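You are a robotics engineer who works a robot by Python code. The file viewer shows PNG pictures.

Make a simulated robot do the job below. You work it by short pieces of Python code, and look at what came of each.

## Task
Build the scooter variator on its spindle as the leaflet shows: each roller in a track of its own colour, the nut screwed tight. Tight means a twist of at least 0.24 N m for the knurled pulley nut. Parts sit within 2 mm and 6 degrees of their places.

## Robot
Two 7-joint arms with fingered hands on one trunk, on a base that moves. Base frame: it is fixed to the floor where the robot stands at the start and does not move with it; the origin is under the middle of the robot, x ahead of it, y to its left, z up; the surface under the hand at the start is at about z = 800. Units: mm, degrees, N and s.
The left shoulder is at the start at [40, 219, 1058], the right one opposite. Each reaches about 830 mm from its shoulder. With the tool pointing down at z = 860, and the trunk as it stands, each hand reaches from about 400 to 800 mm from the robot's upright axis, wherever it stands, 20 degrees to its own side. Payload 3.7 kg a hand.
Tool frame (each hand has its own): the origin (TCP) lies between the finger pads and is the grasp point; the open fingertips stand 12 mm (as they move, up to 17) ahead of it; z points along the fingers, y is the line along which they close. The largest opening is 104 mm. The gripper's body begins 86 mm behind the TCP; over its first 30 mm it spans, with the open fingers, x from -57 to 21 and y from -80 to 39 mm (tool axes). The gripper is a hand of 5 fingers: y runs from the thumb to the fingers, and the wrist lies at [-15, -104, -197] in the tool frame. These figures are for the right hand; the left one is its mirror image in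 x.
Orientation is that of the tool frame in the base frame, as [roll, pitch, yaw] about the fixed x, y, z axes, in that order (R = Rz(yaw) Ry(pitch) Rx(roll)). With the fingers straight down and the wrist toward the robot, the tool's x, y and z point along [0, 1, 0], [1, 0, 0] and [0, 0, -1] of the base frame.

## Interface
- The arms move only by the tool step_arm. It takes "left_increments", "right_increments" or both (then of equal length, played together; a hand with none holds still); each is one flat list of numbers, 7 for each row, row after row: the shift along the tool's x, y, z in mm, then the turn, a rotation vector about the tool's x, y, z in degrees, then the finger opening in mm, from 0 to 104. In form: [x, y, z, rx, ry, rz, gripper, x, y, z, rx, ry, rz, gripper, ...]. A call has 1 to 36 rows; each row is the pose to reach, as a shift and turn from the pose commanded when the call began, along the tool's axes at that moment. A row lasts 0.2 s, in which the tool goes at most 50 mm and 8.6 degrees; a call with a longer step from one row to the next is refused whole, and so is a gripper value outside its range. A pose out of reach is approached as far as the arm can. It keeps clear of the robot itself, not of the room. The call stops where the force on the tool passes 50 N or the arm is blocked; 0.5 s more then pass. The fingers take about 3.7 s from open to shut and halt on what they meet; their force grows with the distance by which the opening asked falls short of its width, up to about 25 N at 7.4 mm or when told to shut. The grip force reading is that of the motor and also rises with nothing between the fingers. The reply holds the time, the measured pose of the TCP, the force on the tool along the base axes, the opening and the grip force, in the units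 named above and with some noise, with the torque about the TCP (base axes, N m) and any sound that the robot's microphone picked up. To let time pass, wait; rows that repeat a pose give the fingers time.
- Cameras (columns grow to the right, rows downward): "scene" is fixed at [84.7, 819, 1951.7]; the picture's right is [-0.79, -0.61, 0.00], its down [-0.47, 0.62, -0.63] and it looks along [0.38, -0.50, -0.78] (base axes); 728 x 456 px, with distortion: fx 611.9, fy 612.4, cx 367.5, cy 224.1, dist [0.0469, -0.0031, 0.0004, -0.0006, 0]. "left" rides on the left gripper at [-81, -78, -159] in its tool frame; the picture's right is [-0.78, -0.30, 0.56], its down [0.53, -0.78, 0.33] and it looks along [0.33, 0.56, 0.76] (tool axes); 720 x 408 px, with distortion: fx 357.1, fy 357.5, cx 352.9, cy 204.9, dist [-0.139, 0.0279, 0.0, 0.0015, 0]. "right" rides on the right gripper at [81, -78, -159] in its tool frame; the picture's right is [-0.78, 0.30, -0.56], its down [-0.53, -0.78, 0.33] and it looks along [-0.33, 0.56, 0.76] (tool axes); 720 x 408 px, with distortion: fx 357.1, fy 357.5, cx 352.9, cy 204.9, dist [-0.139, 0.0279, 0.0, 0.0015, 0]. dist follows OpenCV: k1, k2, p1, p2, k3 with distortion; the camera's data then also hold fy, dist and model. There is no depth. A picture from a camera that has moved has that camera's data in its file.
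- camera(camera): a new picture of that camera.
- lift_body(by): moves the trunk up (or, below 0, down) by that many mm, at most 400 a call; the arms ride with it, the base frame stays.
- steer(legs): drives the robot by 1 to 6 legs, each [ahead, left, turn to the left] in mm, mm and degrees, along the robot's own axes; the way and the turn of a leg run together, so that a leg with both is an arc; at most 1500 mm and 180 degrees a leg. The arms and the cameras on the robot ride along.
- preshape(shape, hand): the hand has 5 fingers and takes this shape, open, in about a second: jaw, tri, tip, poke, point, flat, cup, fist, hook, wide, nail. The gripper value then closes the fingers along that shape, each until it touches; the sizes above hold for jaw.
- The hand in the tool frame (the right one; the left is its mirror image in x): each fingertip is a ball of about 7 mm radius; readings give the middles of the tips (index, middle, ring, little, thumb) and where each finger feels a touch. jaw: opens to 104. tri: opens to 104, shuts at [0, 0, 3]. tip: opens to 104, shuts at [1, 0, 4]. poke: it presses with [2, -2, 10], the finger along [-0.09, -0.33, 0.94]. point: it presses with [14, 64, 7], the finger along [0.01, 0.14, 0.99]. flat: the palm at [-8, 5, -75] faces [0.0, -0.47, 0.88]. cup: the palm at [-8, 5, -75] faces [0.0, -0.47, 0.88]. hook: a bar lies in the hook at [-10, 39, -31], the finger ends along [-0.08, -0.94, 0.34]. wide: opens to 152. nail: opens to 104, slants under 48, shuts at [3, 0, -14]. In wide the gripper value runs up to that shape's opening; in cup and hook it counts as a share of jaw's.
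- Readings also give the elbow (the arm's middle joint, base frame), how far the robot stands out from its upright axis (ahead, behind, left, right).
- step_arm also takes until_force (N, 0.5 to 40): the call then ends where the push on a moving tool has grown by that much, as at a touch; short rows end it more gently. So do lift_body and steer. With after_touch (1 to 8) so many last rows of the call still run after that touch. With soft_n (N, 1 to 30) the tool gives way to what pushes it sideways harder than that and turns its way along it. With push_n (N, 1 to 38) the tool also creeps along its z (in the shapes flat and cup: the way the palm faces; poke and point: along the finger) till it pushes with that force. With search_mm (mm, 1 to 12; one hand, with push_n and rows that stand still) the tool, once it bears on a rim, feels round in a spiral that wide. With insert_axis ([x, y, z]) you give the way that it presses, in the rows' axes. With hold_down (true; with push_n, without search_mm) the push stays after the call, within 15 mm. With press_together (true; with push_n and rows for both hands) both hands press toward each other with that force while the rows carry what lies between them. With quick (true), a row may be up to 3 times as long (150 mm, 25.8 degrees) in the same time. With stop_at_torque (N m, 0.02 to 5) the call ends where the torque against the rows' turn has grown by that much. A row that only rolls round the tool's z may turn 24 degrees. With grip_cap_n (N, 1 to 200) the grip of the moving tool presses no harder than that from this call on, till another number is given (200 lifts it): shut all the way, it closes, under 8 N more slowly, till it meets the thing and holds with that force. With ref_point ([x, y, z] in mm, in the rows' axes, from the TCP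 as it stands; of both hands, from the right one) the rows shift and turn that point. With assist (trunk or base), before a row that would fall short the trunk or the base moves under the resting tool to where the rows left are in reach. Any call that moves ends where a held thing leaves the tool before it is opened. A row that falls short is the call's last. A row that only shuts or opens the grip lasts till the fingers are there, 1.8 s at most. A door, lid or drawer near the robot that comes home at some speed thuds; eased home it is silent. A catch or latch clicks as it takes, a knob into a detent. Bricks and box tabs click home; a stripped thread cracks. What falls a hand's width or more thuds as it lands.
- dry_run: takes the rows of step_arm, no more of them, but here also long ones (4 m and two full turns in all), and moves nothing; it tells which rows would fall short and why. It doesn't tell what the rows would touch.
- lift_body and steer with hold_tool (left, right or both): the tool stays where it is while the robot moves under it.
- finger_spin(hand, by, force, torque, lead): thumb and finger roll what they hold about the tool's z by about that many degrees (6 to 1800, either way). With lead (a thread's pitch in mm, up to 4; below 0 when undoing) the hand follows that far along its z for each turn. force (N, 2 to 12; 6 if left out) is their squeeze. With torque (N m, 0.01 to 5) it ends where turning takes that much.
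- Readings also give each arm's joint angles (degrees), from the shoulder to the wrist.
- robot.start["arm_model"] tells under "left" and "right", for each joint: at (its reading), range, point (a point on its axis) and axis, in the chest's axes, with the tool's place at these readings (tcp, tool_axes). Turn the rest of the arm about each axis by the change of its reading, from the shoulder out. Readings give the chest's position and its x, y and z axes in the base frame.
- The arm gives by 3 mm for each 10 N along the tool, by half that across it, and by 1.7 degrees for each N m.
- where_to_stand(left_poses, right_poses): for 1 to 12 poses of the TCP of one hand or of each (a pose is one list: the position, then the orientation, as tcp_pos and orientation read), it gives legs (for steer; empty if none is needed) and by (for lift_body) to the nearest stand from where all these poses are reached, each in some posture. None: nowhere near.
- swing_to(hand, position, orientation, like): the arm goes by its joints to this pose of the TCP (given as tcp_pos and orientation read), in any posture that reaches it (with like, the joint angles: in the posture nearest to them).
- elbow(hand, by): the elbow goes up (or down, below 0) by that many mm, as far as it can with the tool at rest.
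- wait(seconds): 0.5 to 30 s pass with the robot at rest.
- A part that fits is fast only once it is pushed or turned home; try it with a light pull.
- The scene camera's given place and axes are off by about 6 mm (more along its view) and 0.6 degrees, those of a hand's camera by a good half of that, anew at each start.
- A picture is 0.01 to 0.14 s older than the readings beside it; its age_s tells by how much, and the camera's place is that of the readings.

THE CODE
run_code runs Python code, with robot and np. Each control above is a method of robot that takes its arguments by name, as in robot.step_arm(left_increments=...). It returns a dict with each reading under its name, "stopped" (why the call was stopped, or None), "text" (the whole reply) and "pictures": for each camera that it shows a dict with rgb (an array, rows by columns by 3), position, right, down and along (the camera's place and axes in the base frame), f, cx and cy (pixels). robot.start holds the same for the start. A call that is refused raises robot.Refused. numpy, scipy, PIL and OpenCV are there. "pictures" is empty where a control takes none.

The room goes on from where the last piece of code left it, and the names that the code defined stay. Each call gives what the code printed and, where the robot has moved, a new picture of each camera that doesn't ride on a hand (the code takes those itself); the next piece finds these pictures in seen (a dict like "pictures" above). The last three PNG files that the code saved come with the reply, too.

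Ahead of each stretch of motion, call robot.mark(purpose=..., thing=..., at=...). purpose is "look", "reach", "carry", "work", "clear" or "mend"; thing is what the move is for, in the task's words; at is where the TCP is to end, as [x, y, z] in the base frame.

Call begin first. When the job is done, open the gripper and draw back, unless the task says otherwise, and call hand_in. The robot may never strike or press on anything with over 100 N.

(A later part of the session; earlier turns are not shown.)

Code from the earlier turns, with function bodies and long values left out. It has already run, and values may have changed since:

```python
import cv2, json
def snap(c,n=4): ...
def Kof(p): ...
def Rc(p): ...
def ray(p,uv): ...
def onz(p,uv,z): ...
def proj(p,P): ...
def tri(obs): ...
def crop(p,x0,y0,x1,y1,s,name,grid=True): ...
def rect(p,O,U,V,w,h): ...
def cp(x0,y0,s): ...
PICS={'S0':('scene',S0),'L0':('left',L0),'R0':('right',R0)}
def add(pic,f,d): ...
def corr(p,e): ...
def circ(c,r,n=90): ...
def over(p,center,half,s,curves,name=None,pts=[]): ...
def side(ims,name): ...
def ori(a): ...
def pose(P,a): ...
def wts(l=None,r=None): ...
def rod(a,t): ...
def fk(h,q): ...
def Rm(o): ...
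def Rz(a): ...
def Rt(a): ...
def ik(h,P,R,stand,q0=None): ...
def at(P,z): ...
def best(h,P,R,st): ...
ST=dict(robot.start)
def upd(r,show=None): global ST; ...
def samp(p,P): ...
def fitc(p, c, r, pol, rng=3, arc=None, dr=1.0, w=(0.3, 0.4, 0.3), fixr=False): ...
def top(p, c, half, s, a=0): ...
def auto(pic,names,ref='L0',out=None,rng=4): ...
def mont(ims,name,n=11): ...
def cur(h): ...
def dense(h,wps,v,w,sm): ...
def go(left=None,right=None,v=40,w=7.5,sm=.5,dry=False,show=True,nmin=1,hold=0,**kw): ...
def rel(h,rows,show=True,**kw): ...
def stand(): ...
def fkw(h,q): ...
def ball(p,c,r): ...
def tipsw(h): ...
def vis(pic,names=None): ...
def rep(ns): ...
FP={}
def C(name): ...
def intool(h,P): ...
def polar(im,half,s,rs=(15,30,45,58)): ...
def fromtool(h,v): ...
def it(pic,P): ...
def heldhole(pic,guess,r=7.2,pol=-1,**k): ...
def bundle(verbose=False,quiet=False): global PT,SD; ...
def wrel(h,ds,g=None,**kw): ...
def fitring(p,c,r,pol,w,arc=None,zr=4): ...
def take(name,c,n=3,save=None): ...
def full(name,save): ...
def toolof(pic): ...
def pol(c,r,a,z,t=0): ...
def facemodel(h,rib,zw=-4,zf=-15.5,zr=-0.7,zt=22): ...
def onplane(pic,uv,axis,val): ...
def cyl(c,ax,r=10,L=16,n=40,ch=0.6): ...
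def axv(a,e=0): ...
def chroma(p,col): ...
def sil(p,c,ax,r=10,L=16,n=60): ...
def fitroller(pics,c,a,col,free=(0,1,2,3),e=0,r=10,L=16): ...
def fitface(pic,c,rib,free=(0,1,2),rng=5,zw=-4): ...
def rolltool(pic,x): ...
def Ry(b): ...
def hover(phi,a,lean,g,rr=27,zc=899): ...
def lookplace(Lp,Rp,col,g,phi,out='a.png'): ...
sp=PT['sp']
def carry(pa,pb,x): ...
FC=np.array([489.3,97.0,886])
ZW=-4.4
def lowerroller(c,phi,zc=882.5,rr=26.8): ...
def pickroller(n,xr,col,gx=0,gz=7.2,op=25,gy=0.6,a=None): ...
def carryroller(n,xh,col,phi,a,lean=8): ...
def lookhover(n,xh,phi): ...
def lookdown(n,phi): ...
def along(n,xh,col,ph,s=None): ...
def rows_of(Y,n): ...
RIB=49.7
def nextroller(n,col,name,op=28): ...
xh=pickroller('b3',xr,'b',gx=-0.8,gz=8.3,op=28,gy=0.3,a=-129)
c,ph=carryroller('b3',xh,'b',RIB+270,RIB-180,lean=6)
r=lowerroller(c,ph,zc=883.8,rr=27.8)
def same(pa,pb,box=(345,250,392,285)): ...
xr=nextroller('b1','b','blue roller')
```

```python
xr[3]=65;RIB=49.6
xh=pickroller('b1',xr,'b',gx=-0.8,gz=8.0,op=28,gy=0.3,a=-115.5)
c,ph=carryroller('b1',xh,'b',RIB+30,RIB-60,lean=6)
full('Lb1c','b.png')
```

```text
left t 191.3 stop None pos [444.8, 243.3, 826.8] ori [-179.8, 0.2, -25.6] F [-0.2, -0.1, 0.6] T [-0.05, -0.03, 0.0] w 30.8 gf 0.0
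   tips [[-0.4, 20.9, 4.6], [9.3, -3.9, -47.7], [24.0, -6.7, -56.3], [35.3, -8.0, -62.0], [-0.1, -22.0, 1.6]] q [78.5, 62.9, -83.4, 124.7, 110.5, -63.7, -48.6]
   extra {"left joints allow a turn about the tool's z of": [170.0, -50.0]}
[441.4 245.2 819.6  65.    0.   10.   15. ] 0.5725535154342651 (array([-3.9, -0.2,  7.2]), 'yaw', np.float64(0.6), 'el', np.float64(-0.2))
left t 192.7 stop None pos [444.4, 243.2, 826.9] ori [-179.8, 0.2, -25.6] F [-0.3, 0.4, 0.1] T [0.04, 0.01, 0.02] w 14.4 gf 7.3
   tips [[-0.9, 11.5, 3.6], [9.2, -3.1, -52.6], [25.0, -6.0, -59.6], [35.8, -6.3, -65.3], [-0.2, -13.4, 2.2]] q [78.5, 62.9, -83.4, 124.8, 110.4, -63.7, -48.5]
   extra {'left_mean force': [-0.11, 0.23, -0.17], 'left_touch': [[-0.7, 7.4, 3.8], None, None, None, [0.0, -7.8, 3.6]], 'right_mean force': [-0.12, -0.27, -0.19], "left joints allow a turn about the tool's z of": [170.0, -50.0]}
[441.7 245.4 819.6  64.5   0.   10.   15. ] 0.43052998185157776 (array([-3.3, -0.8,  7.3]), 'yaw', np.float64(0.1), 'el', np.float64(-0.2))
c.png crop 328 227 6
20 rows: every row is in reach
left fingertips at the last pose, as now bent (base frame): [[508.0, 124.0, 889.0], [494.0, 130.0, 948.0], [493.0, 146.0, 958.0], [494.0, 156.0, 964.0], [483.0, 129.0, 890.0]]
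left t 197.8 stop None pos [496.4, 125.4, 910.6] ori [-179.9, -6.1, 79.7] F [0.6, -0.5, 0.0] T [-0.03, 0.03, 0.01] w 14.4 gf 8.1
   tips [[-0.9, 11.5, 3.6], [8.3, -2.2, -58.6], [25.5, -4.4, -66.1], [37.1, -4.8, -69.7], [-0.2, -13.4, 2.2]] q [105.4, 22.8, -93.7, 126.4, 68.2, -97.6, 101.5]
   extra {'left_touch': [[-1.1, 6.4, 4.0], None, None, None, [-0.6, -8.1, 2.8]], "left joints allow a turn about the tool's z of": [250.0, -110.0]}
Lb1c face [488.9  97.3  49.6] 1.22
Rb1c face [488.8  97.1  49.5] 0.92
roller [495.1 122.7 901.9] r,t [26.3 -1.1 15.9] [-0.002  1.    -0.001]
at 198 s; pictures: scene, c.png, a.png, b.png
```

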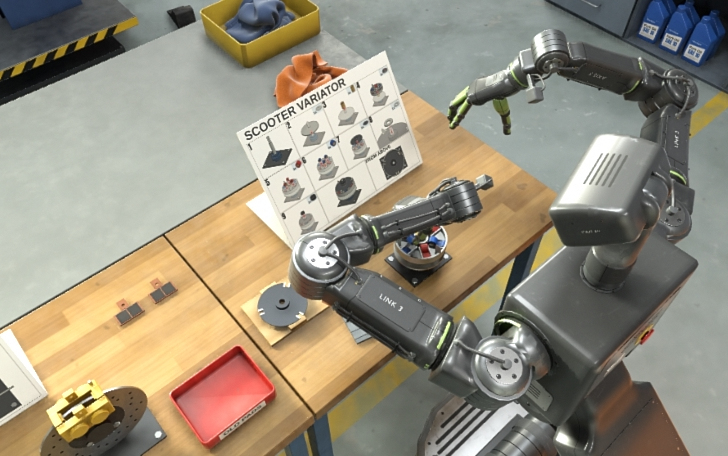

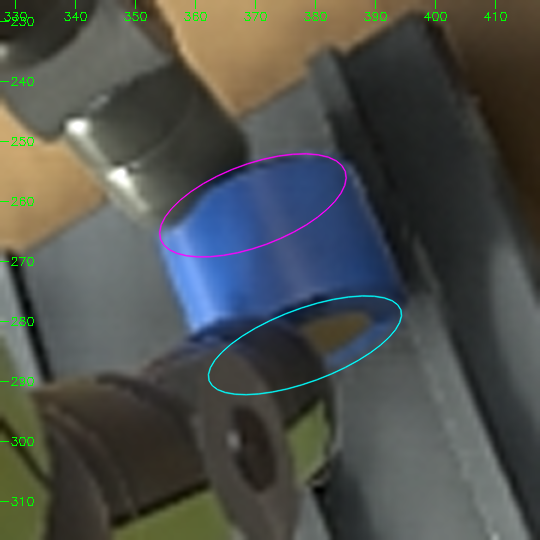

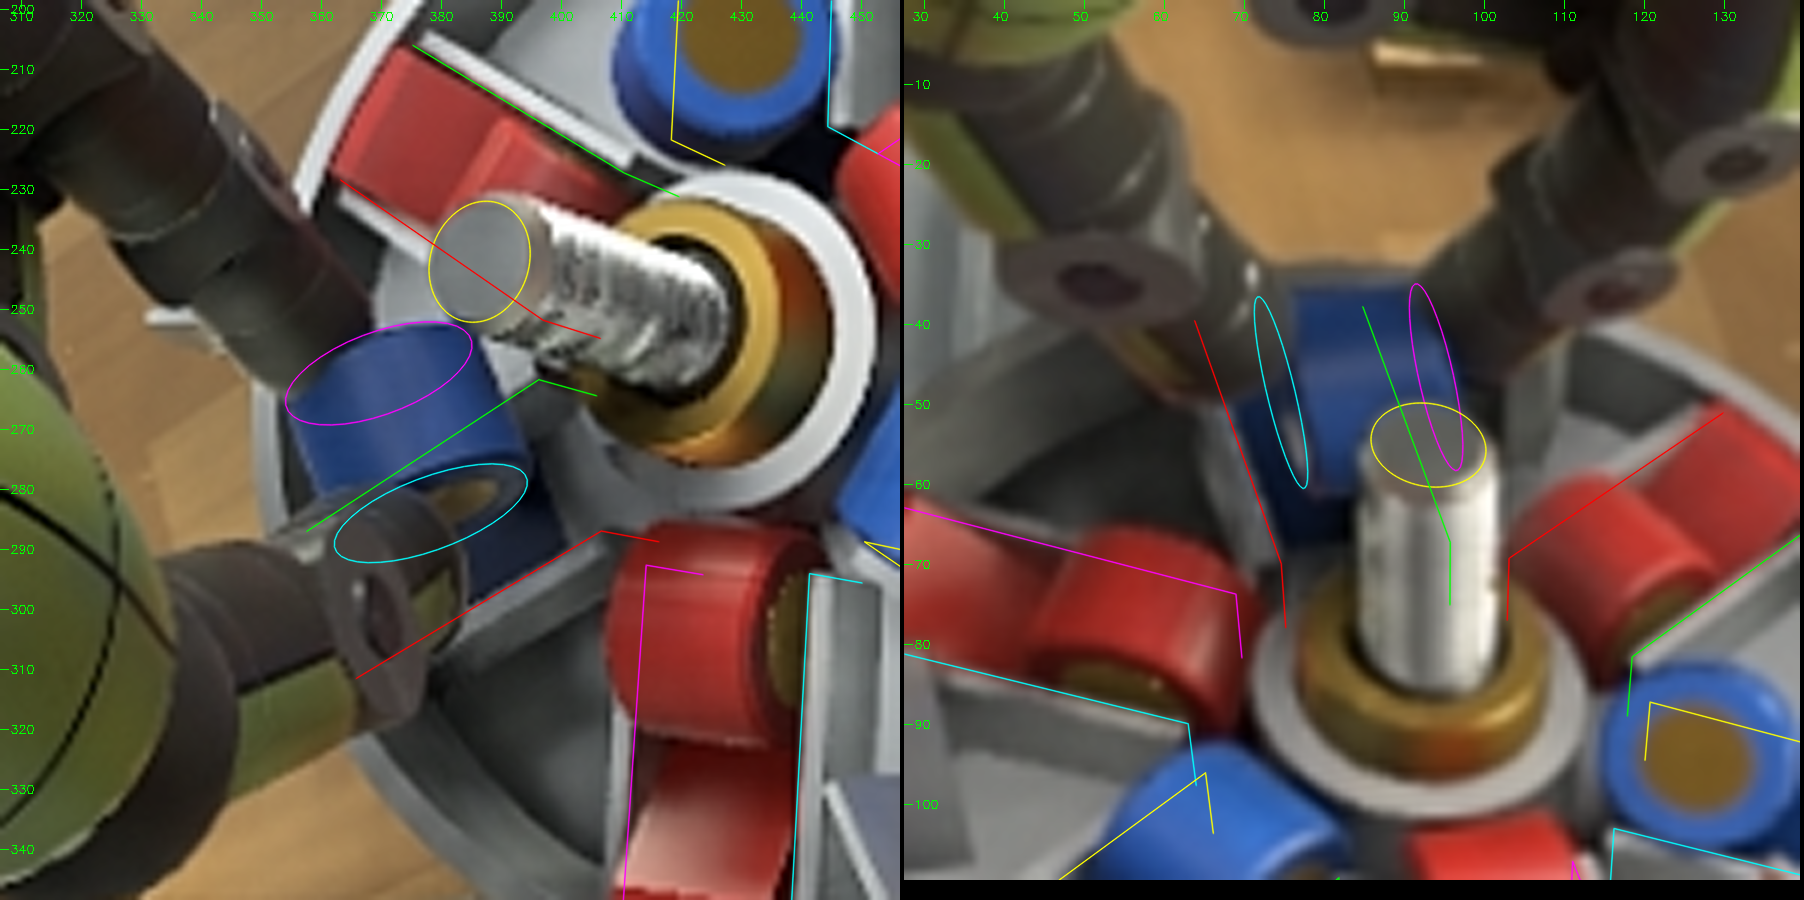

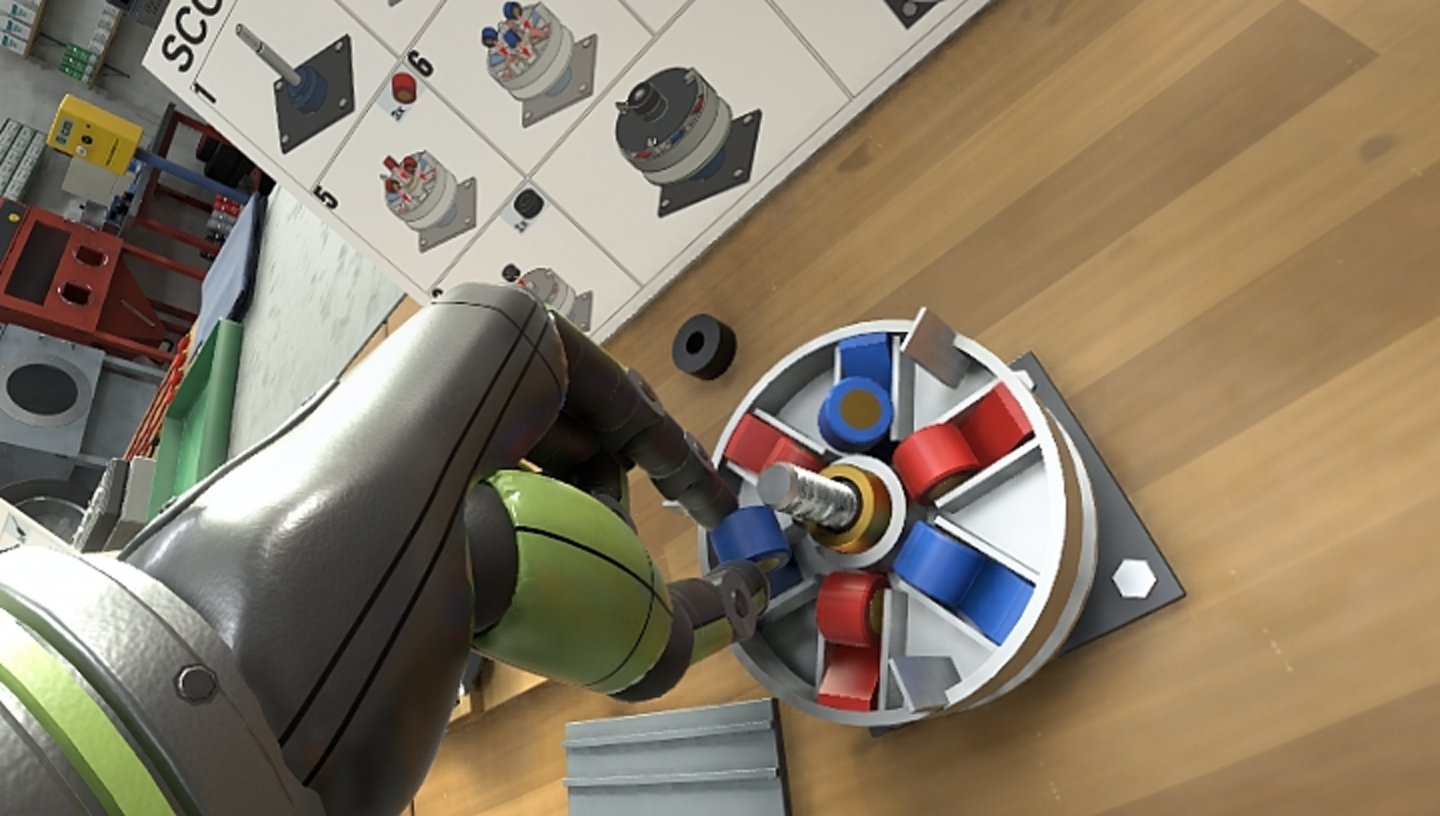

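```python
c=pol(FC,26.3,ph,901.9,-1.3)
r=lowerroller(c,ph,zc=883.2,rr=27)
assert r['stopped'] is None and r['left_ft_force'][2]<1.8
robot.mark(purpose='clear',thing='blue roller',at=[496,125,945])
r=rel('left',[[0,0,0,0,0,0,24]]);lookdown('b1',ph)
xt,s=fitroller(['Lb1c','Rb1c'],pol(FC,27,RIB+270,885.4),RIB+180,'b',free=(0,1,2,3,4),e=50,L=15);print(xt.round(1),s,(Rz(-RIB-270)@(xt[:3]-FC)).round(1))
side([over(C(k),xt[:3],hf,s_,cyl(xt[:3],axv(xt[3],xt[4]),10,15)[:2]+cyl(xt[:3],axv(xt[3],xt[4]),6.6,15)[1:2]) for k,hf,s_ in(('Lb1c',40,9),('Rb1c',30,12))],'a.png')
```

```text
move [ -1.2   0.9 -18.7]
left t 201.8 stop None pos [495.9, 126.2, 891.4] ori [-179.8, -6.1, 80.0] F [-0.6, 0.2, -0.6] T [0.01, -0.02, -0.01] w 14.3 gf 8.6
   tips [[-0.9, 11.5, 3.6], [8.3, -2.2, -58.6], [25.5, -4.4, -66.1], [37.1, -4.8, -69.7], [-0.2, -13.4, 2.2]] q [104.1, 22.4, -96.2, 127.0, 65.9, -96.8, 103.6]
   extra {'left_touch': [[-0.8, 6.9, 3.4], None, None, None, [-0.3, -8.1, 2.7]], "left joints allow a turn about the tool's z of": [250.0, -110.0]}
left t 203.2 stop None pos [495.9, 126.2, 891.6] ori [-179.9, -6.1, 80.0] F [-0.5, 0.2, 0.1] T [0.01, -0.04, 0.0] w 24.0 gf 0.1
   tips [[-0.1, 19.1, 3.9], [7.8, -2.4, -51.0], [24.0, -7.5, -58.1], [35.4, -8.7, -62.7], [1.4, -19.0, 2.6]] q [104.2, 22.4, -96.2, 127.0, 65.8, -96.8, 103.6]
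   extra {'left_mean force': [-0.02, 0.14, -0.06], 'right_mean force': [-0.09, -0.02, 0.15], "left joints allow a turn about the tool's z of": [250.0, -110.0]}
[511.2  78.  886.1 203.7  56.   10.   15. ] 0.5750725269317627 [29.  -0.3  0.1]
at 204 s; pictures: scene, b.png, a.png
```

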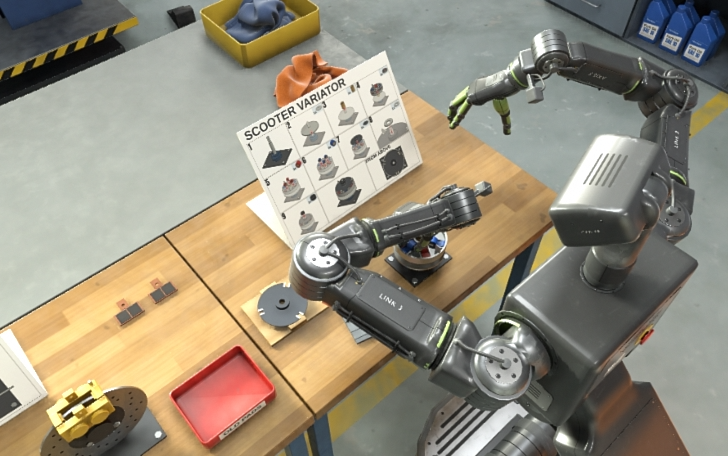

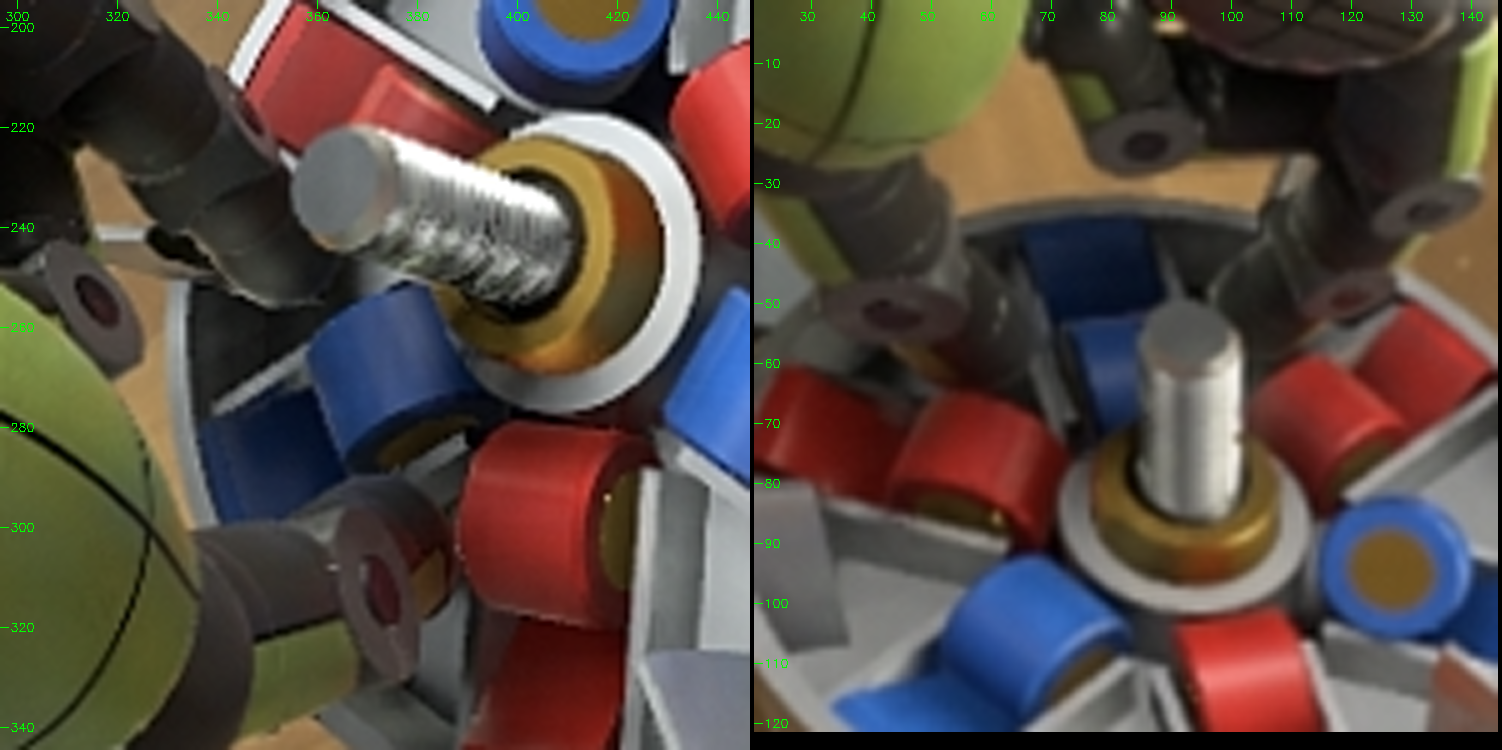

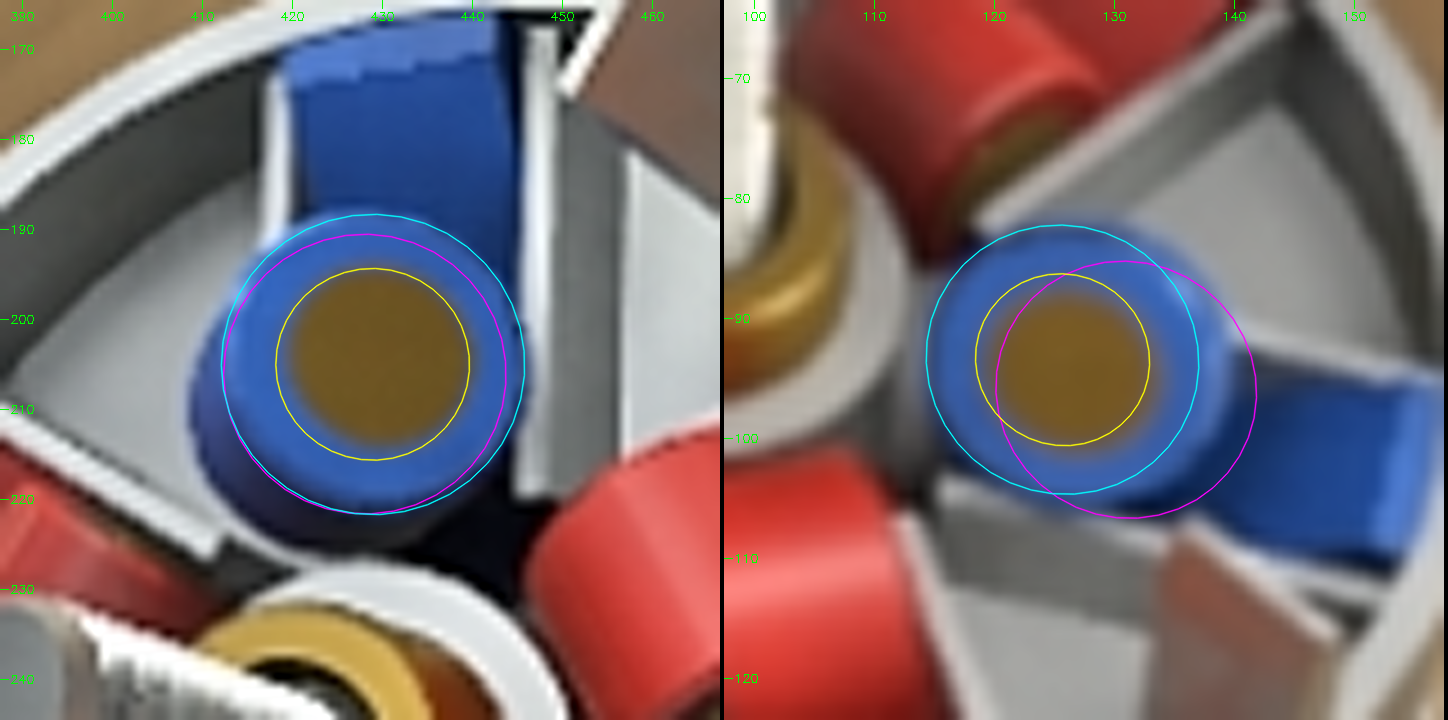

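```python
def org(p,c,half): u,v=proj(p,c)[0];return max(0,int(u-half)),max(0,int(v-half))
oa=org(C('Lb1c'),xt[:3],40);ob=org(C('Rb1c'),xt[:3],30)
Pf,e=tri([(C('Lb1c'),cp(*oa,9)(385,353)),(C('Rb1c'),cp(*ob,12)(352,376))]);PH=RIB+270
print(Pf,e,Rz(-PH)@(Pf-FC))
ims=[]
for th in (50,57):
    d=axv(PH-90,th);cc=Pf-7.5*d;print(th,(Rz(-PH)@(cc-FC)).round(1))
    ims+=[over(C(k),cc,hf,s_,cyl(cc,d,10,15)[:2]+cyl(cc,d,6.6,15)[1:2]) for k,hf,s_ in(('Lb1c',30,7),('Rb1c',21,10))]
side(ims,'a.png')
```

```text
[508.09413885  75.4801667  890.97112264] [array([-0.,  0.]), array([ 0., -0.])] [28.25988892 -4.20732201  4.97112264]
50 [28.3  0.6 -0.8]
57 [28.3 -0.1 -1.3]
at 204 s; pictures: a.png
```

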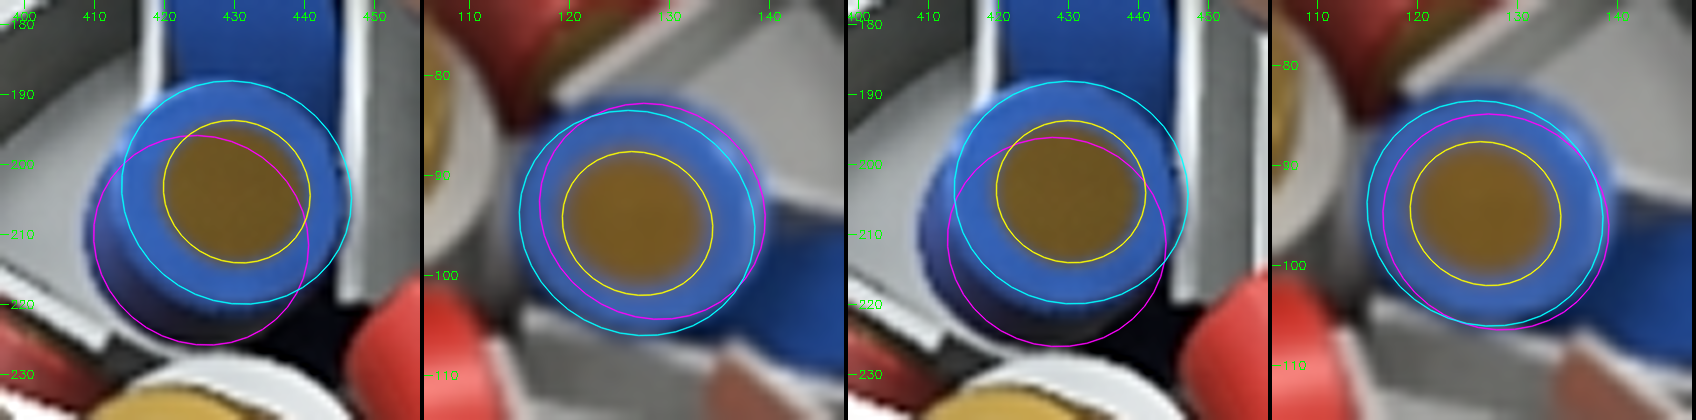

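```python
P,R=cur('left');Rn=Rt(-15)@Ry(15);tip=np.array([-1.5,43,4.]);B=pol(FC,28.3,PH,881.6+19,-11);T=B-Rn@tip
print(T,(sp-T)@Rn,np.linalg.norm((T+Rn@[0,-43,3]-FC)[:2]))
lw=[(at(P,942),R,24),(at(.6*P+.4*T,952),R,60),(at(T,950),Rn,72),(at(T,935),Rn,72),(T,Rn,72)]
d=go(left=lw,v=14,dry=True); assert 'every row' in d['text']
robot.mark(purpose='mend',thing='blue roller',at=[T[0],T[1],T[2]-13])
go(left=lw,v=14)
def looktip(n,th=50):
    Lp,Rp='Lm'+n,'Rm'+n;take(Lp,'left',2);take(Rp,'right',2)
    for k in (Lp,Rp):
        x,s=fitface(k,FC,RIB,rng=3,zw=ZW);print(k,'face',x.round(1),round(s,2))
        FP[k]=np.r_[Rc(PICS[k][1])@np.r_[FC[:2]-x[:2],0],0,0,0]
        if k==Lp: dl=np.r_[FC[:2]-x[:2],0]
    b=tipsw('left')[0]+dl;print('tip r,t,z-wall',(Rz(-PH)@(b-at(FC,881.6))).round(1))
    d=axv(PH-90,th);cc=Pf-7.5*d
    side([over(C(k),b,hf,s_,[ball(C(k),b,6)]+cyl(cc,d,10,15)[1:2]) for k,hf,s_ in((Lp,45,9),(Rp,34,12))],'a.png')
    return b
b=looktip('1')
```

```text
[462.29445547  81.81002341 904.85193187] [ 26.66182501  22.79557345 -11.79104821] 68.41954234508289
13 rows: every row is in reach
left fingertips at the last pose, as now bent (base frame): [[480.0, 79.0, 901.0], [456.0, 81.0, 953.0], [457.0, 95.0, 964.0], [458.0, 104.0, 974.0], [443.0, 90.0, 902.0]]
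left t 208.7 stop None pos [461.7, 83.5, 904.7] ori [179.9, -14.7, 75.0] F [-0.6, -0.8, -0.5] T [0.04, -0.04, -0.01] w 71.1 gf 0.0
   tips [[0.1, 42.6, 4.0], [9.5, -2.8, -46.4], [24.6, -7.6, -55.0], [35.9, -8.5, -62.4], [-0.2, -43.8, 3.4]] q [111.0, 7.1, -98.1, 120.5, 73.9, -99.2, 103.6]
   extra {"left joints allow a turn about the tool's z of": [240.0, -90.0]}
Lm1 face [486.6  96.9  49.2] 0.78
Rm1 face [488.1  96.6  50.2] 0.5
tip r,t,z-wall [27.8 -7.1 19.3]
at 209 s; pictures: scene, a.png
```

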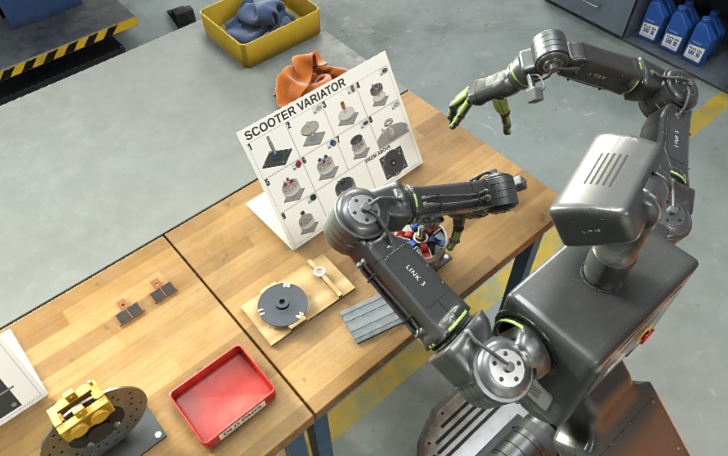

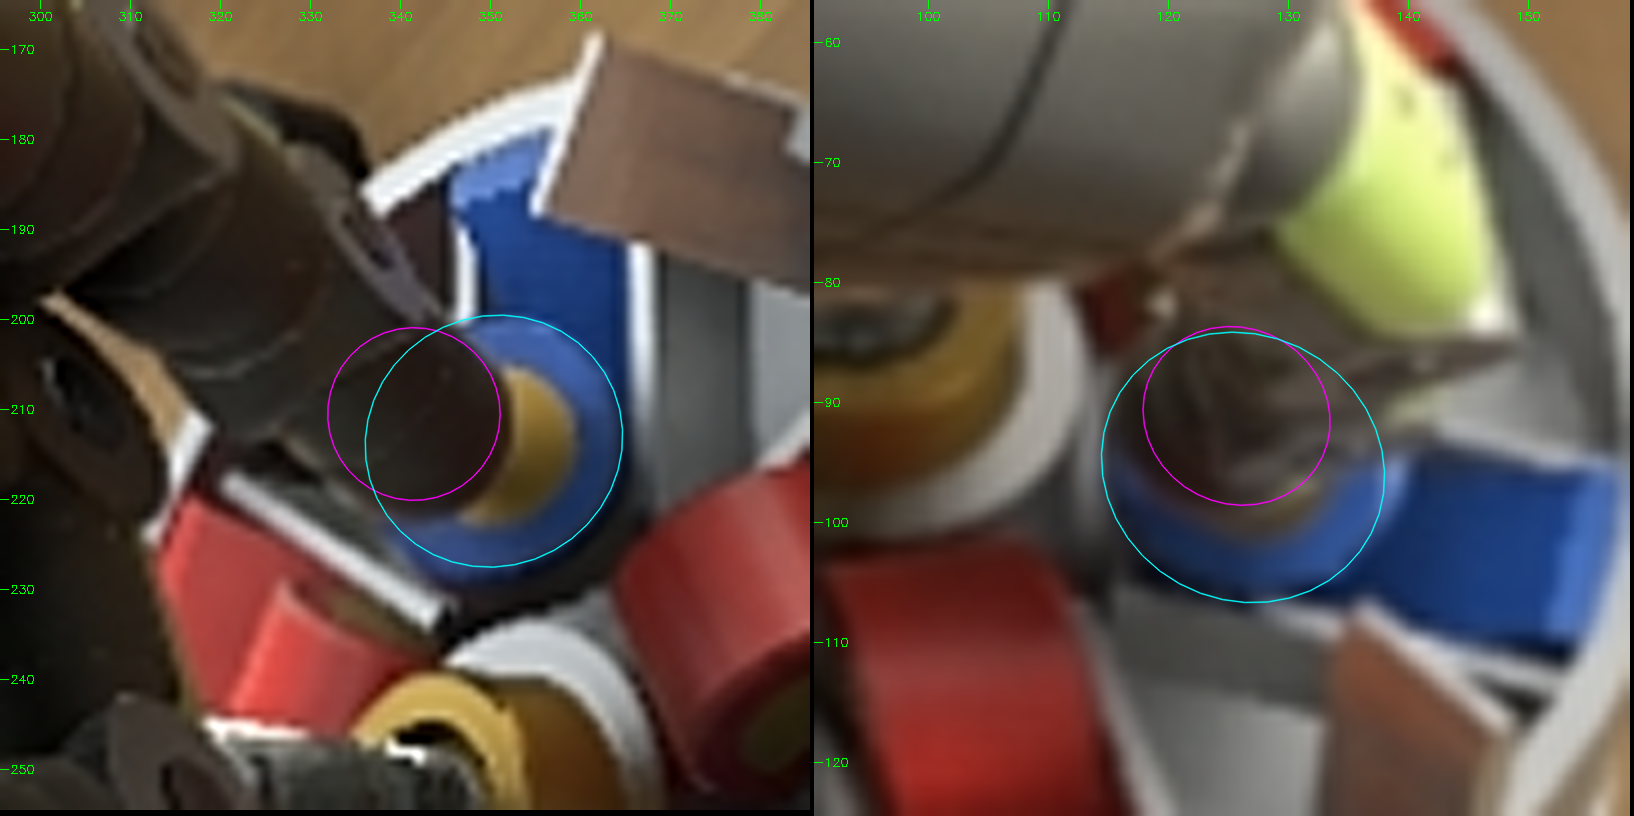

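```python
import inspect
looktip('2')
```

```text
Lm2 face [486.6  96.9  49.1] 0.8
Rm2 face [488.1  96.7  50.2] 0.51
tip r,t,z-wall [27.8 -7.1 19.3]
at 212 s; pictures: a.png
```

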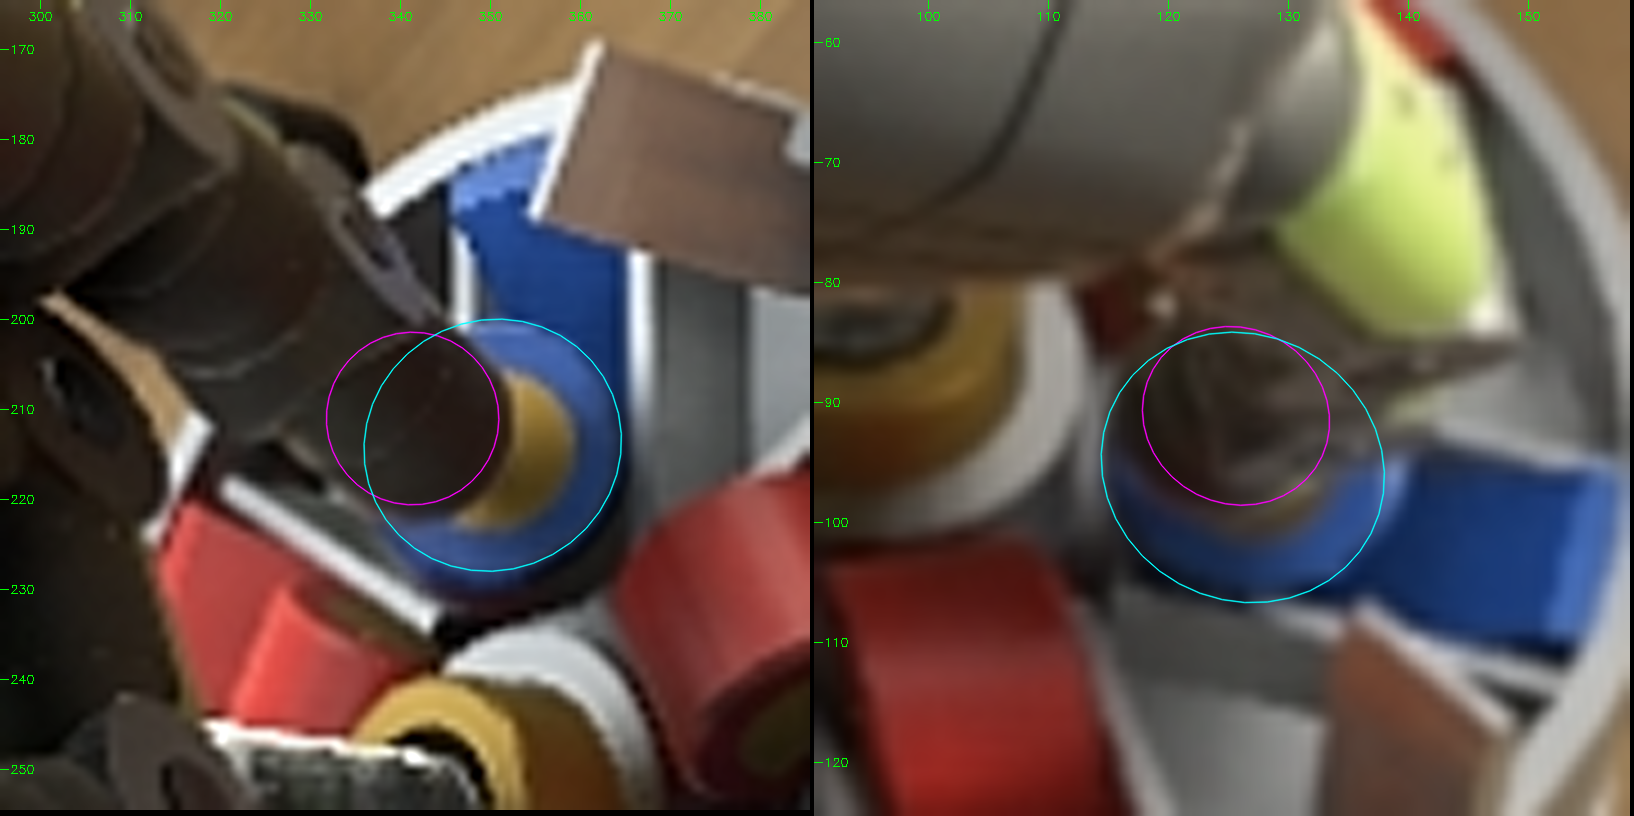

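```python
er=Rz(PH)@np.array([1.,0,0]);et=Rz(PH)@np.array([0,1.,0]);ez=np.array([0,0,1.])
sh=0.8*er-3.2*et
robot.mark(purpose='mend',thing='blue roller',at=list((cur('left')[0]+sh-13*ez).round(1)))
r=wrel('left',[sh*.6-1.5*ez,sh-4*ez]+[sh-z*ez for z in (6,7.5,9,10.5,12,13)],until_force=2.5)
looktip('3',30)
```

```text
left t 214.9 stop None pos [459.9, 80.1, 891.2] ori [179.9, -14.7, 75.0] F [-1.6, 0.3, -0.7] T [-0.01, 0.0, -0.03] w 71.6 gf 0.0
   tips [[-0.2, 43.6, 4.5], [9.5, -2.8, -46.4], [24.6, -7.6, -55.0], [35.9, -8.5, -62.4], [-0.2, -43.8, 3.4]] q [109.6, 6.2, -99.5, 120.5, 72.2, -98.8, 104.8]
   extra {'left_touch': [[4.7, 46.5, 10.2], None, None, None, None], "left joints allow a turn about the tool's z of": [250.0, -90.0]}
Lm3 face [489.2  97.1  50.9] 0.5
Rm3 face [489.3  97.1  51. ] 0.39
tip r,t,z-wall [ 27.7 -12.4   5.3]
at 216 s; pictures: scene, a.png
```

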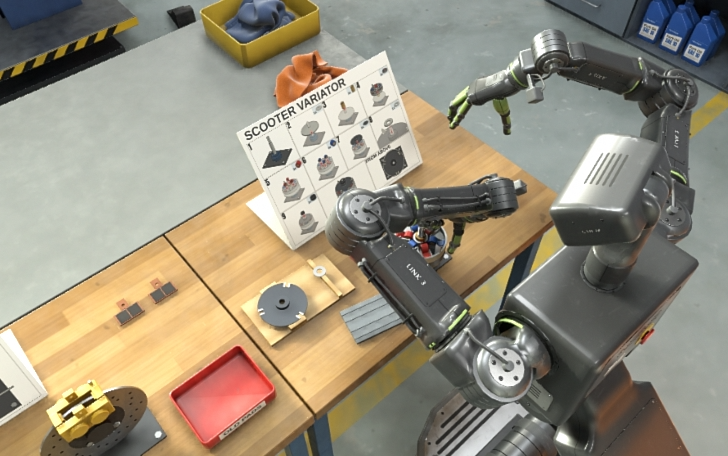

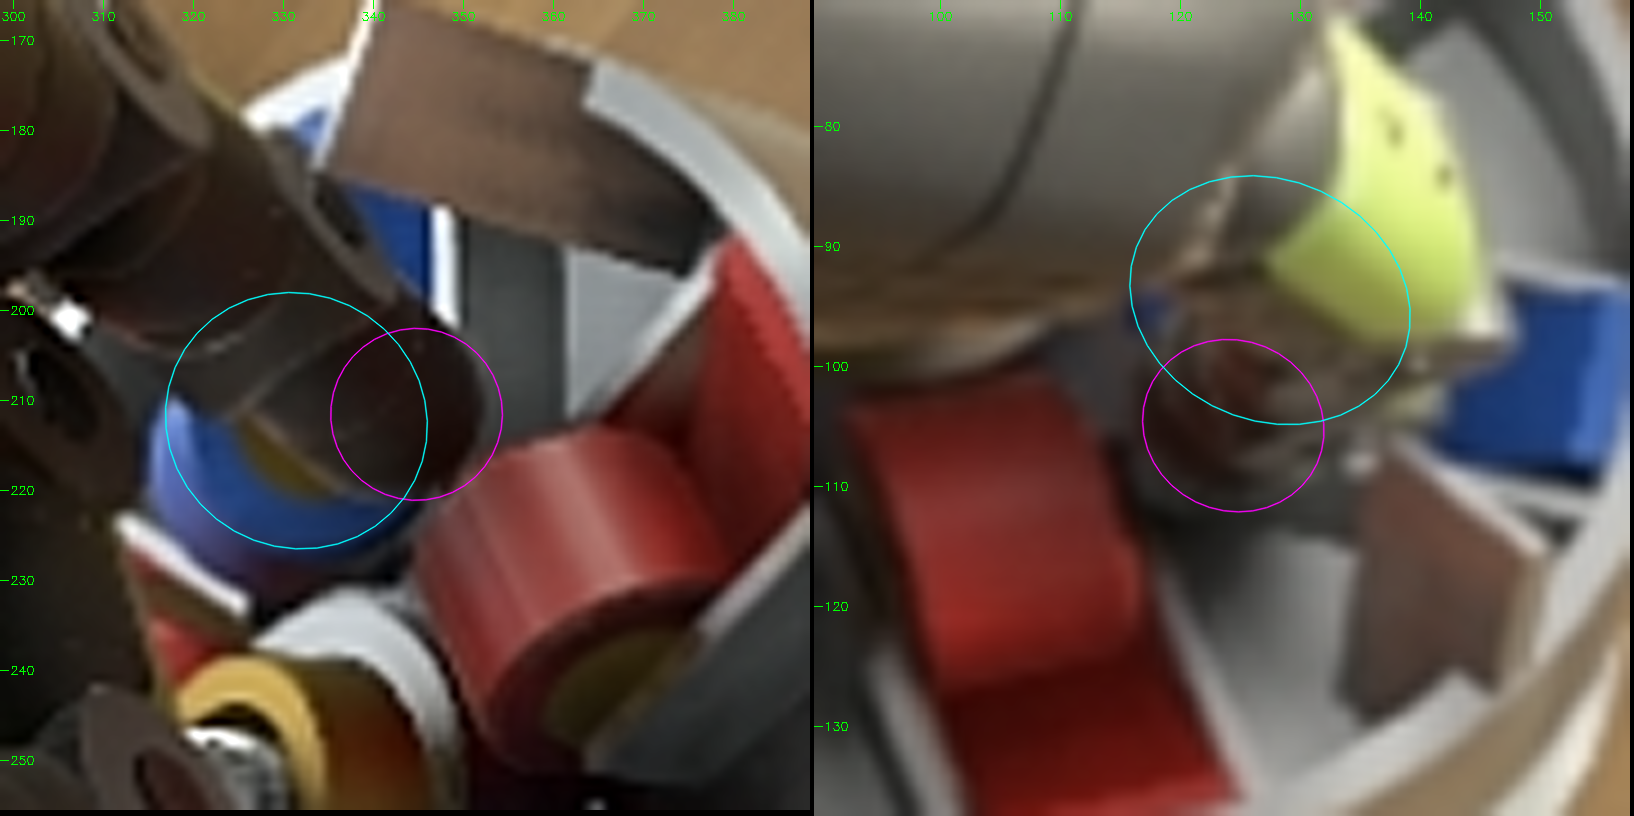

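```python
P,R=cur('left');tc=np.array(ST['left_touch'][0]);b=np.array(ST['left_fingertips'][0])
x,s=fitface('Lm3',FC,RIB,rng=3,zw=ZW);print(x,s)
print('touch r,t,z',(Rz(-PH)@(P+R@tc-at(FC,881.6))).round(1),'dir',(Rz(-PH)@(R@(tc-b))).round(1))
take('Lm3','left',4);take('Rm3','right',4)
side([over(C(k),Pf,hf,s_,[]) for k,hf,s_ in(('Lm3',45,9),('Rm3',34,12))],'a.png')
side([over(C(k),at(FC,884),hf,s_,[]) for k,hf,s_ in(('Lm3',100,4),('Rm3',80,5))],'b.png')
side([over(C(k),at(FC,884),hf,s_,facemodel(FC,RIB,zw=ZW,zt=19)) for k,hf,s_ in(('Lm3',100,4),('Rm3',80,5))],'c.png')
```

```text
[489.2947015   96.99689495  50.92062159] 0.5013025403022766
touch r,t,z [27.5 -5.5  1. ] dir [-0.   6.8 -4.3]
at 219 s; pictures: a.png, b.png, c.png
```

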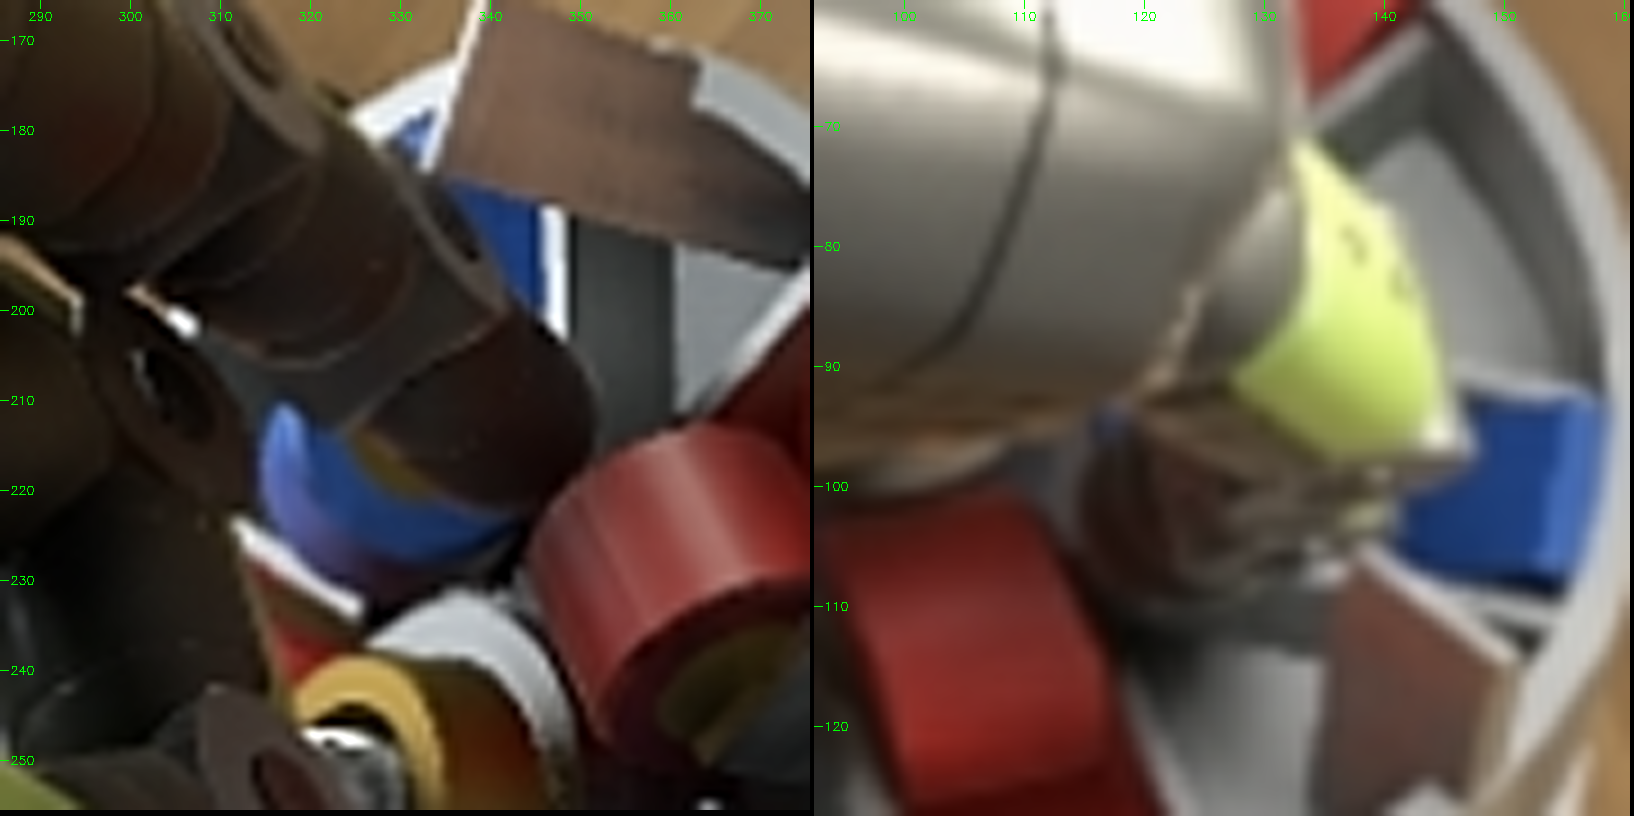

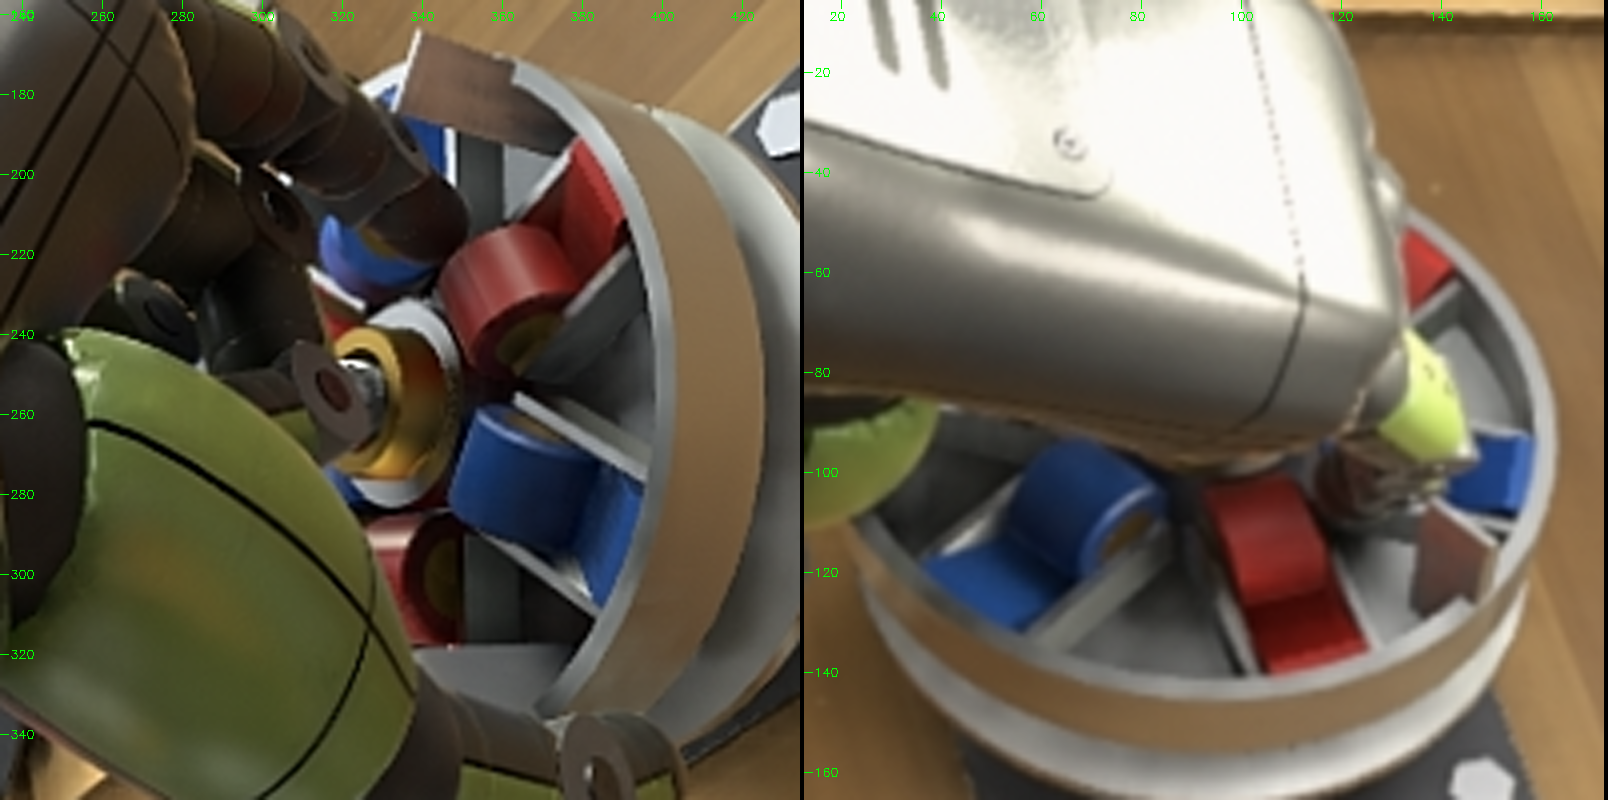

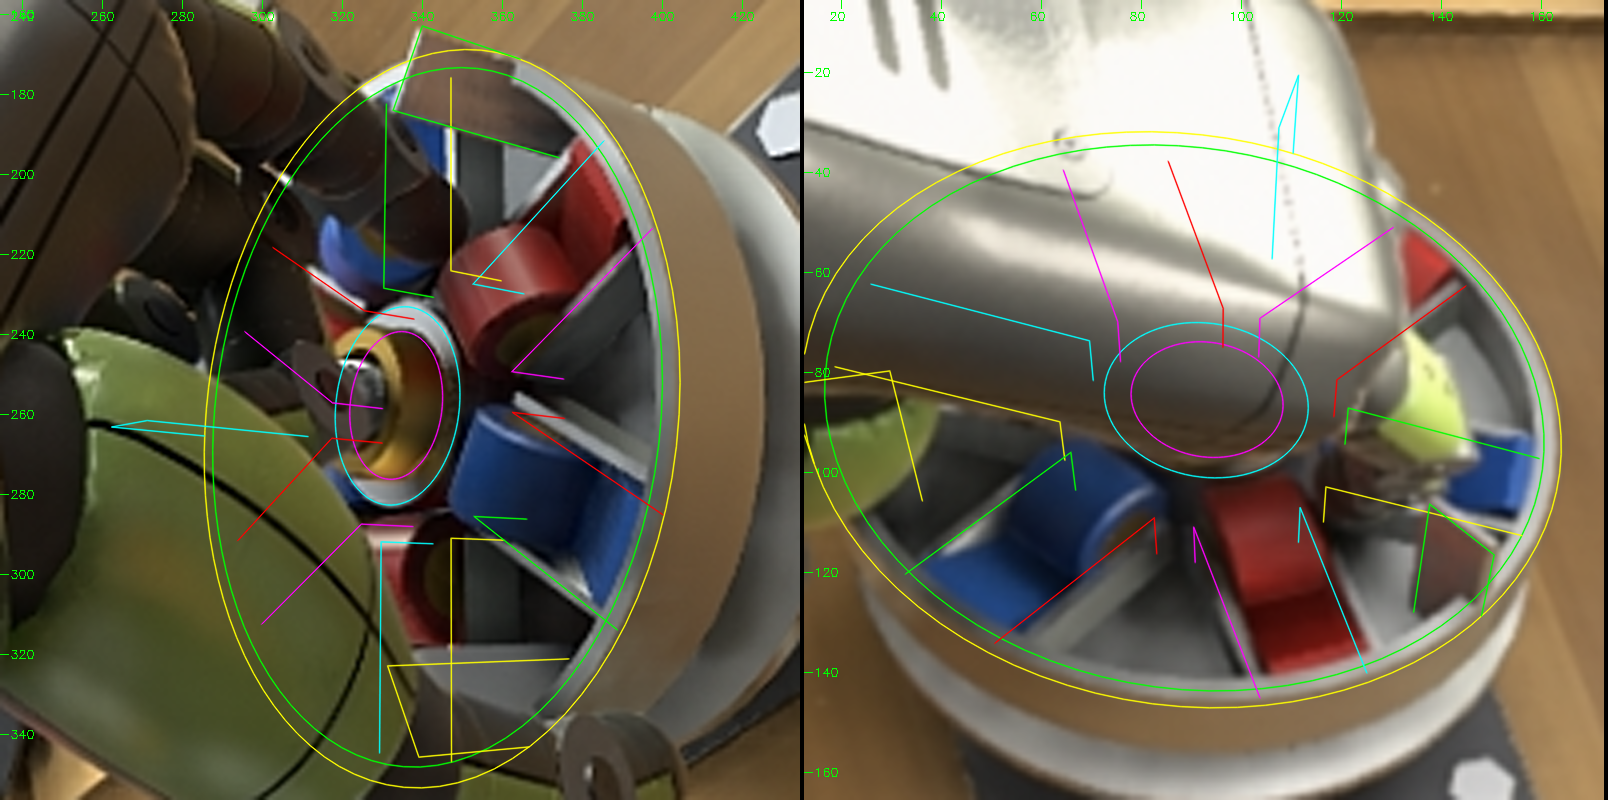

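```python
RIB=50.9;PH=RIB+270
def rolpose(th,w=17,r=28.3):
    c,s=np.cos(np.radians(th)),np.sin(np.radians(th))
    ax=np.array([-c,s]);up=np.array([s,c])
    if w*c<=15: k=np.array([-w/2,0])-w*c*ax
    else:
        l=(w-15*c)/s; k=np.array([w/2,0])-l*up
    m=k+7.5*ax+10*up
    return pol(FC,r,PH,881.6+m[1],m[0]),axv(PH-90,th),m
ims=[]
for th in (40,32,26):
    cc,d,m=rolpose(th);print(th,m.round(1))
    ims.append(over(C('Lm3'),Pf,28,9,cyl(cc,d,10,15)[:2]+cyl(cc,d,5.7,15)[1:2]))
side(ims,'a.png')
```

```text
40 [2.2 4.1]
32 [2.7 4.8]
26 [2.6 5.1]
at 219 s; pictures: a.png
```

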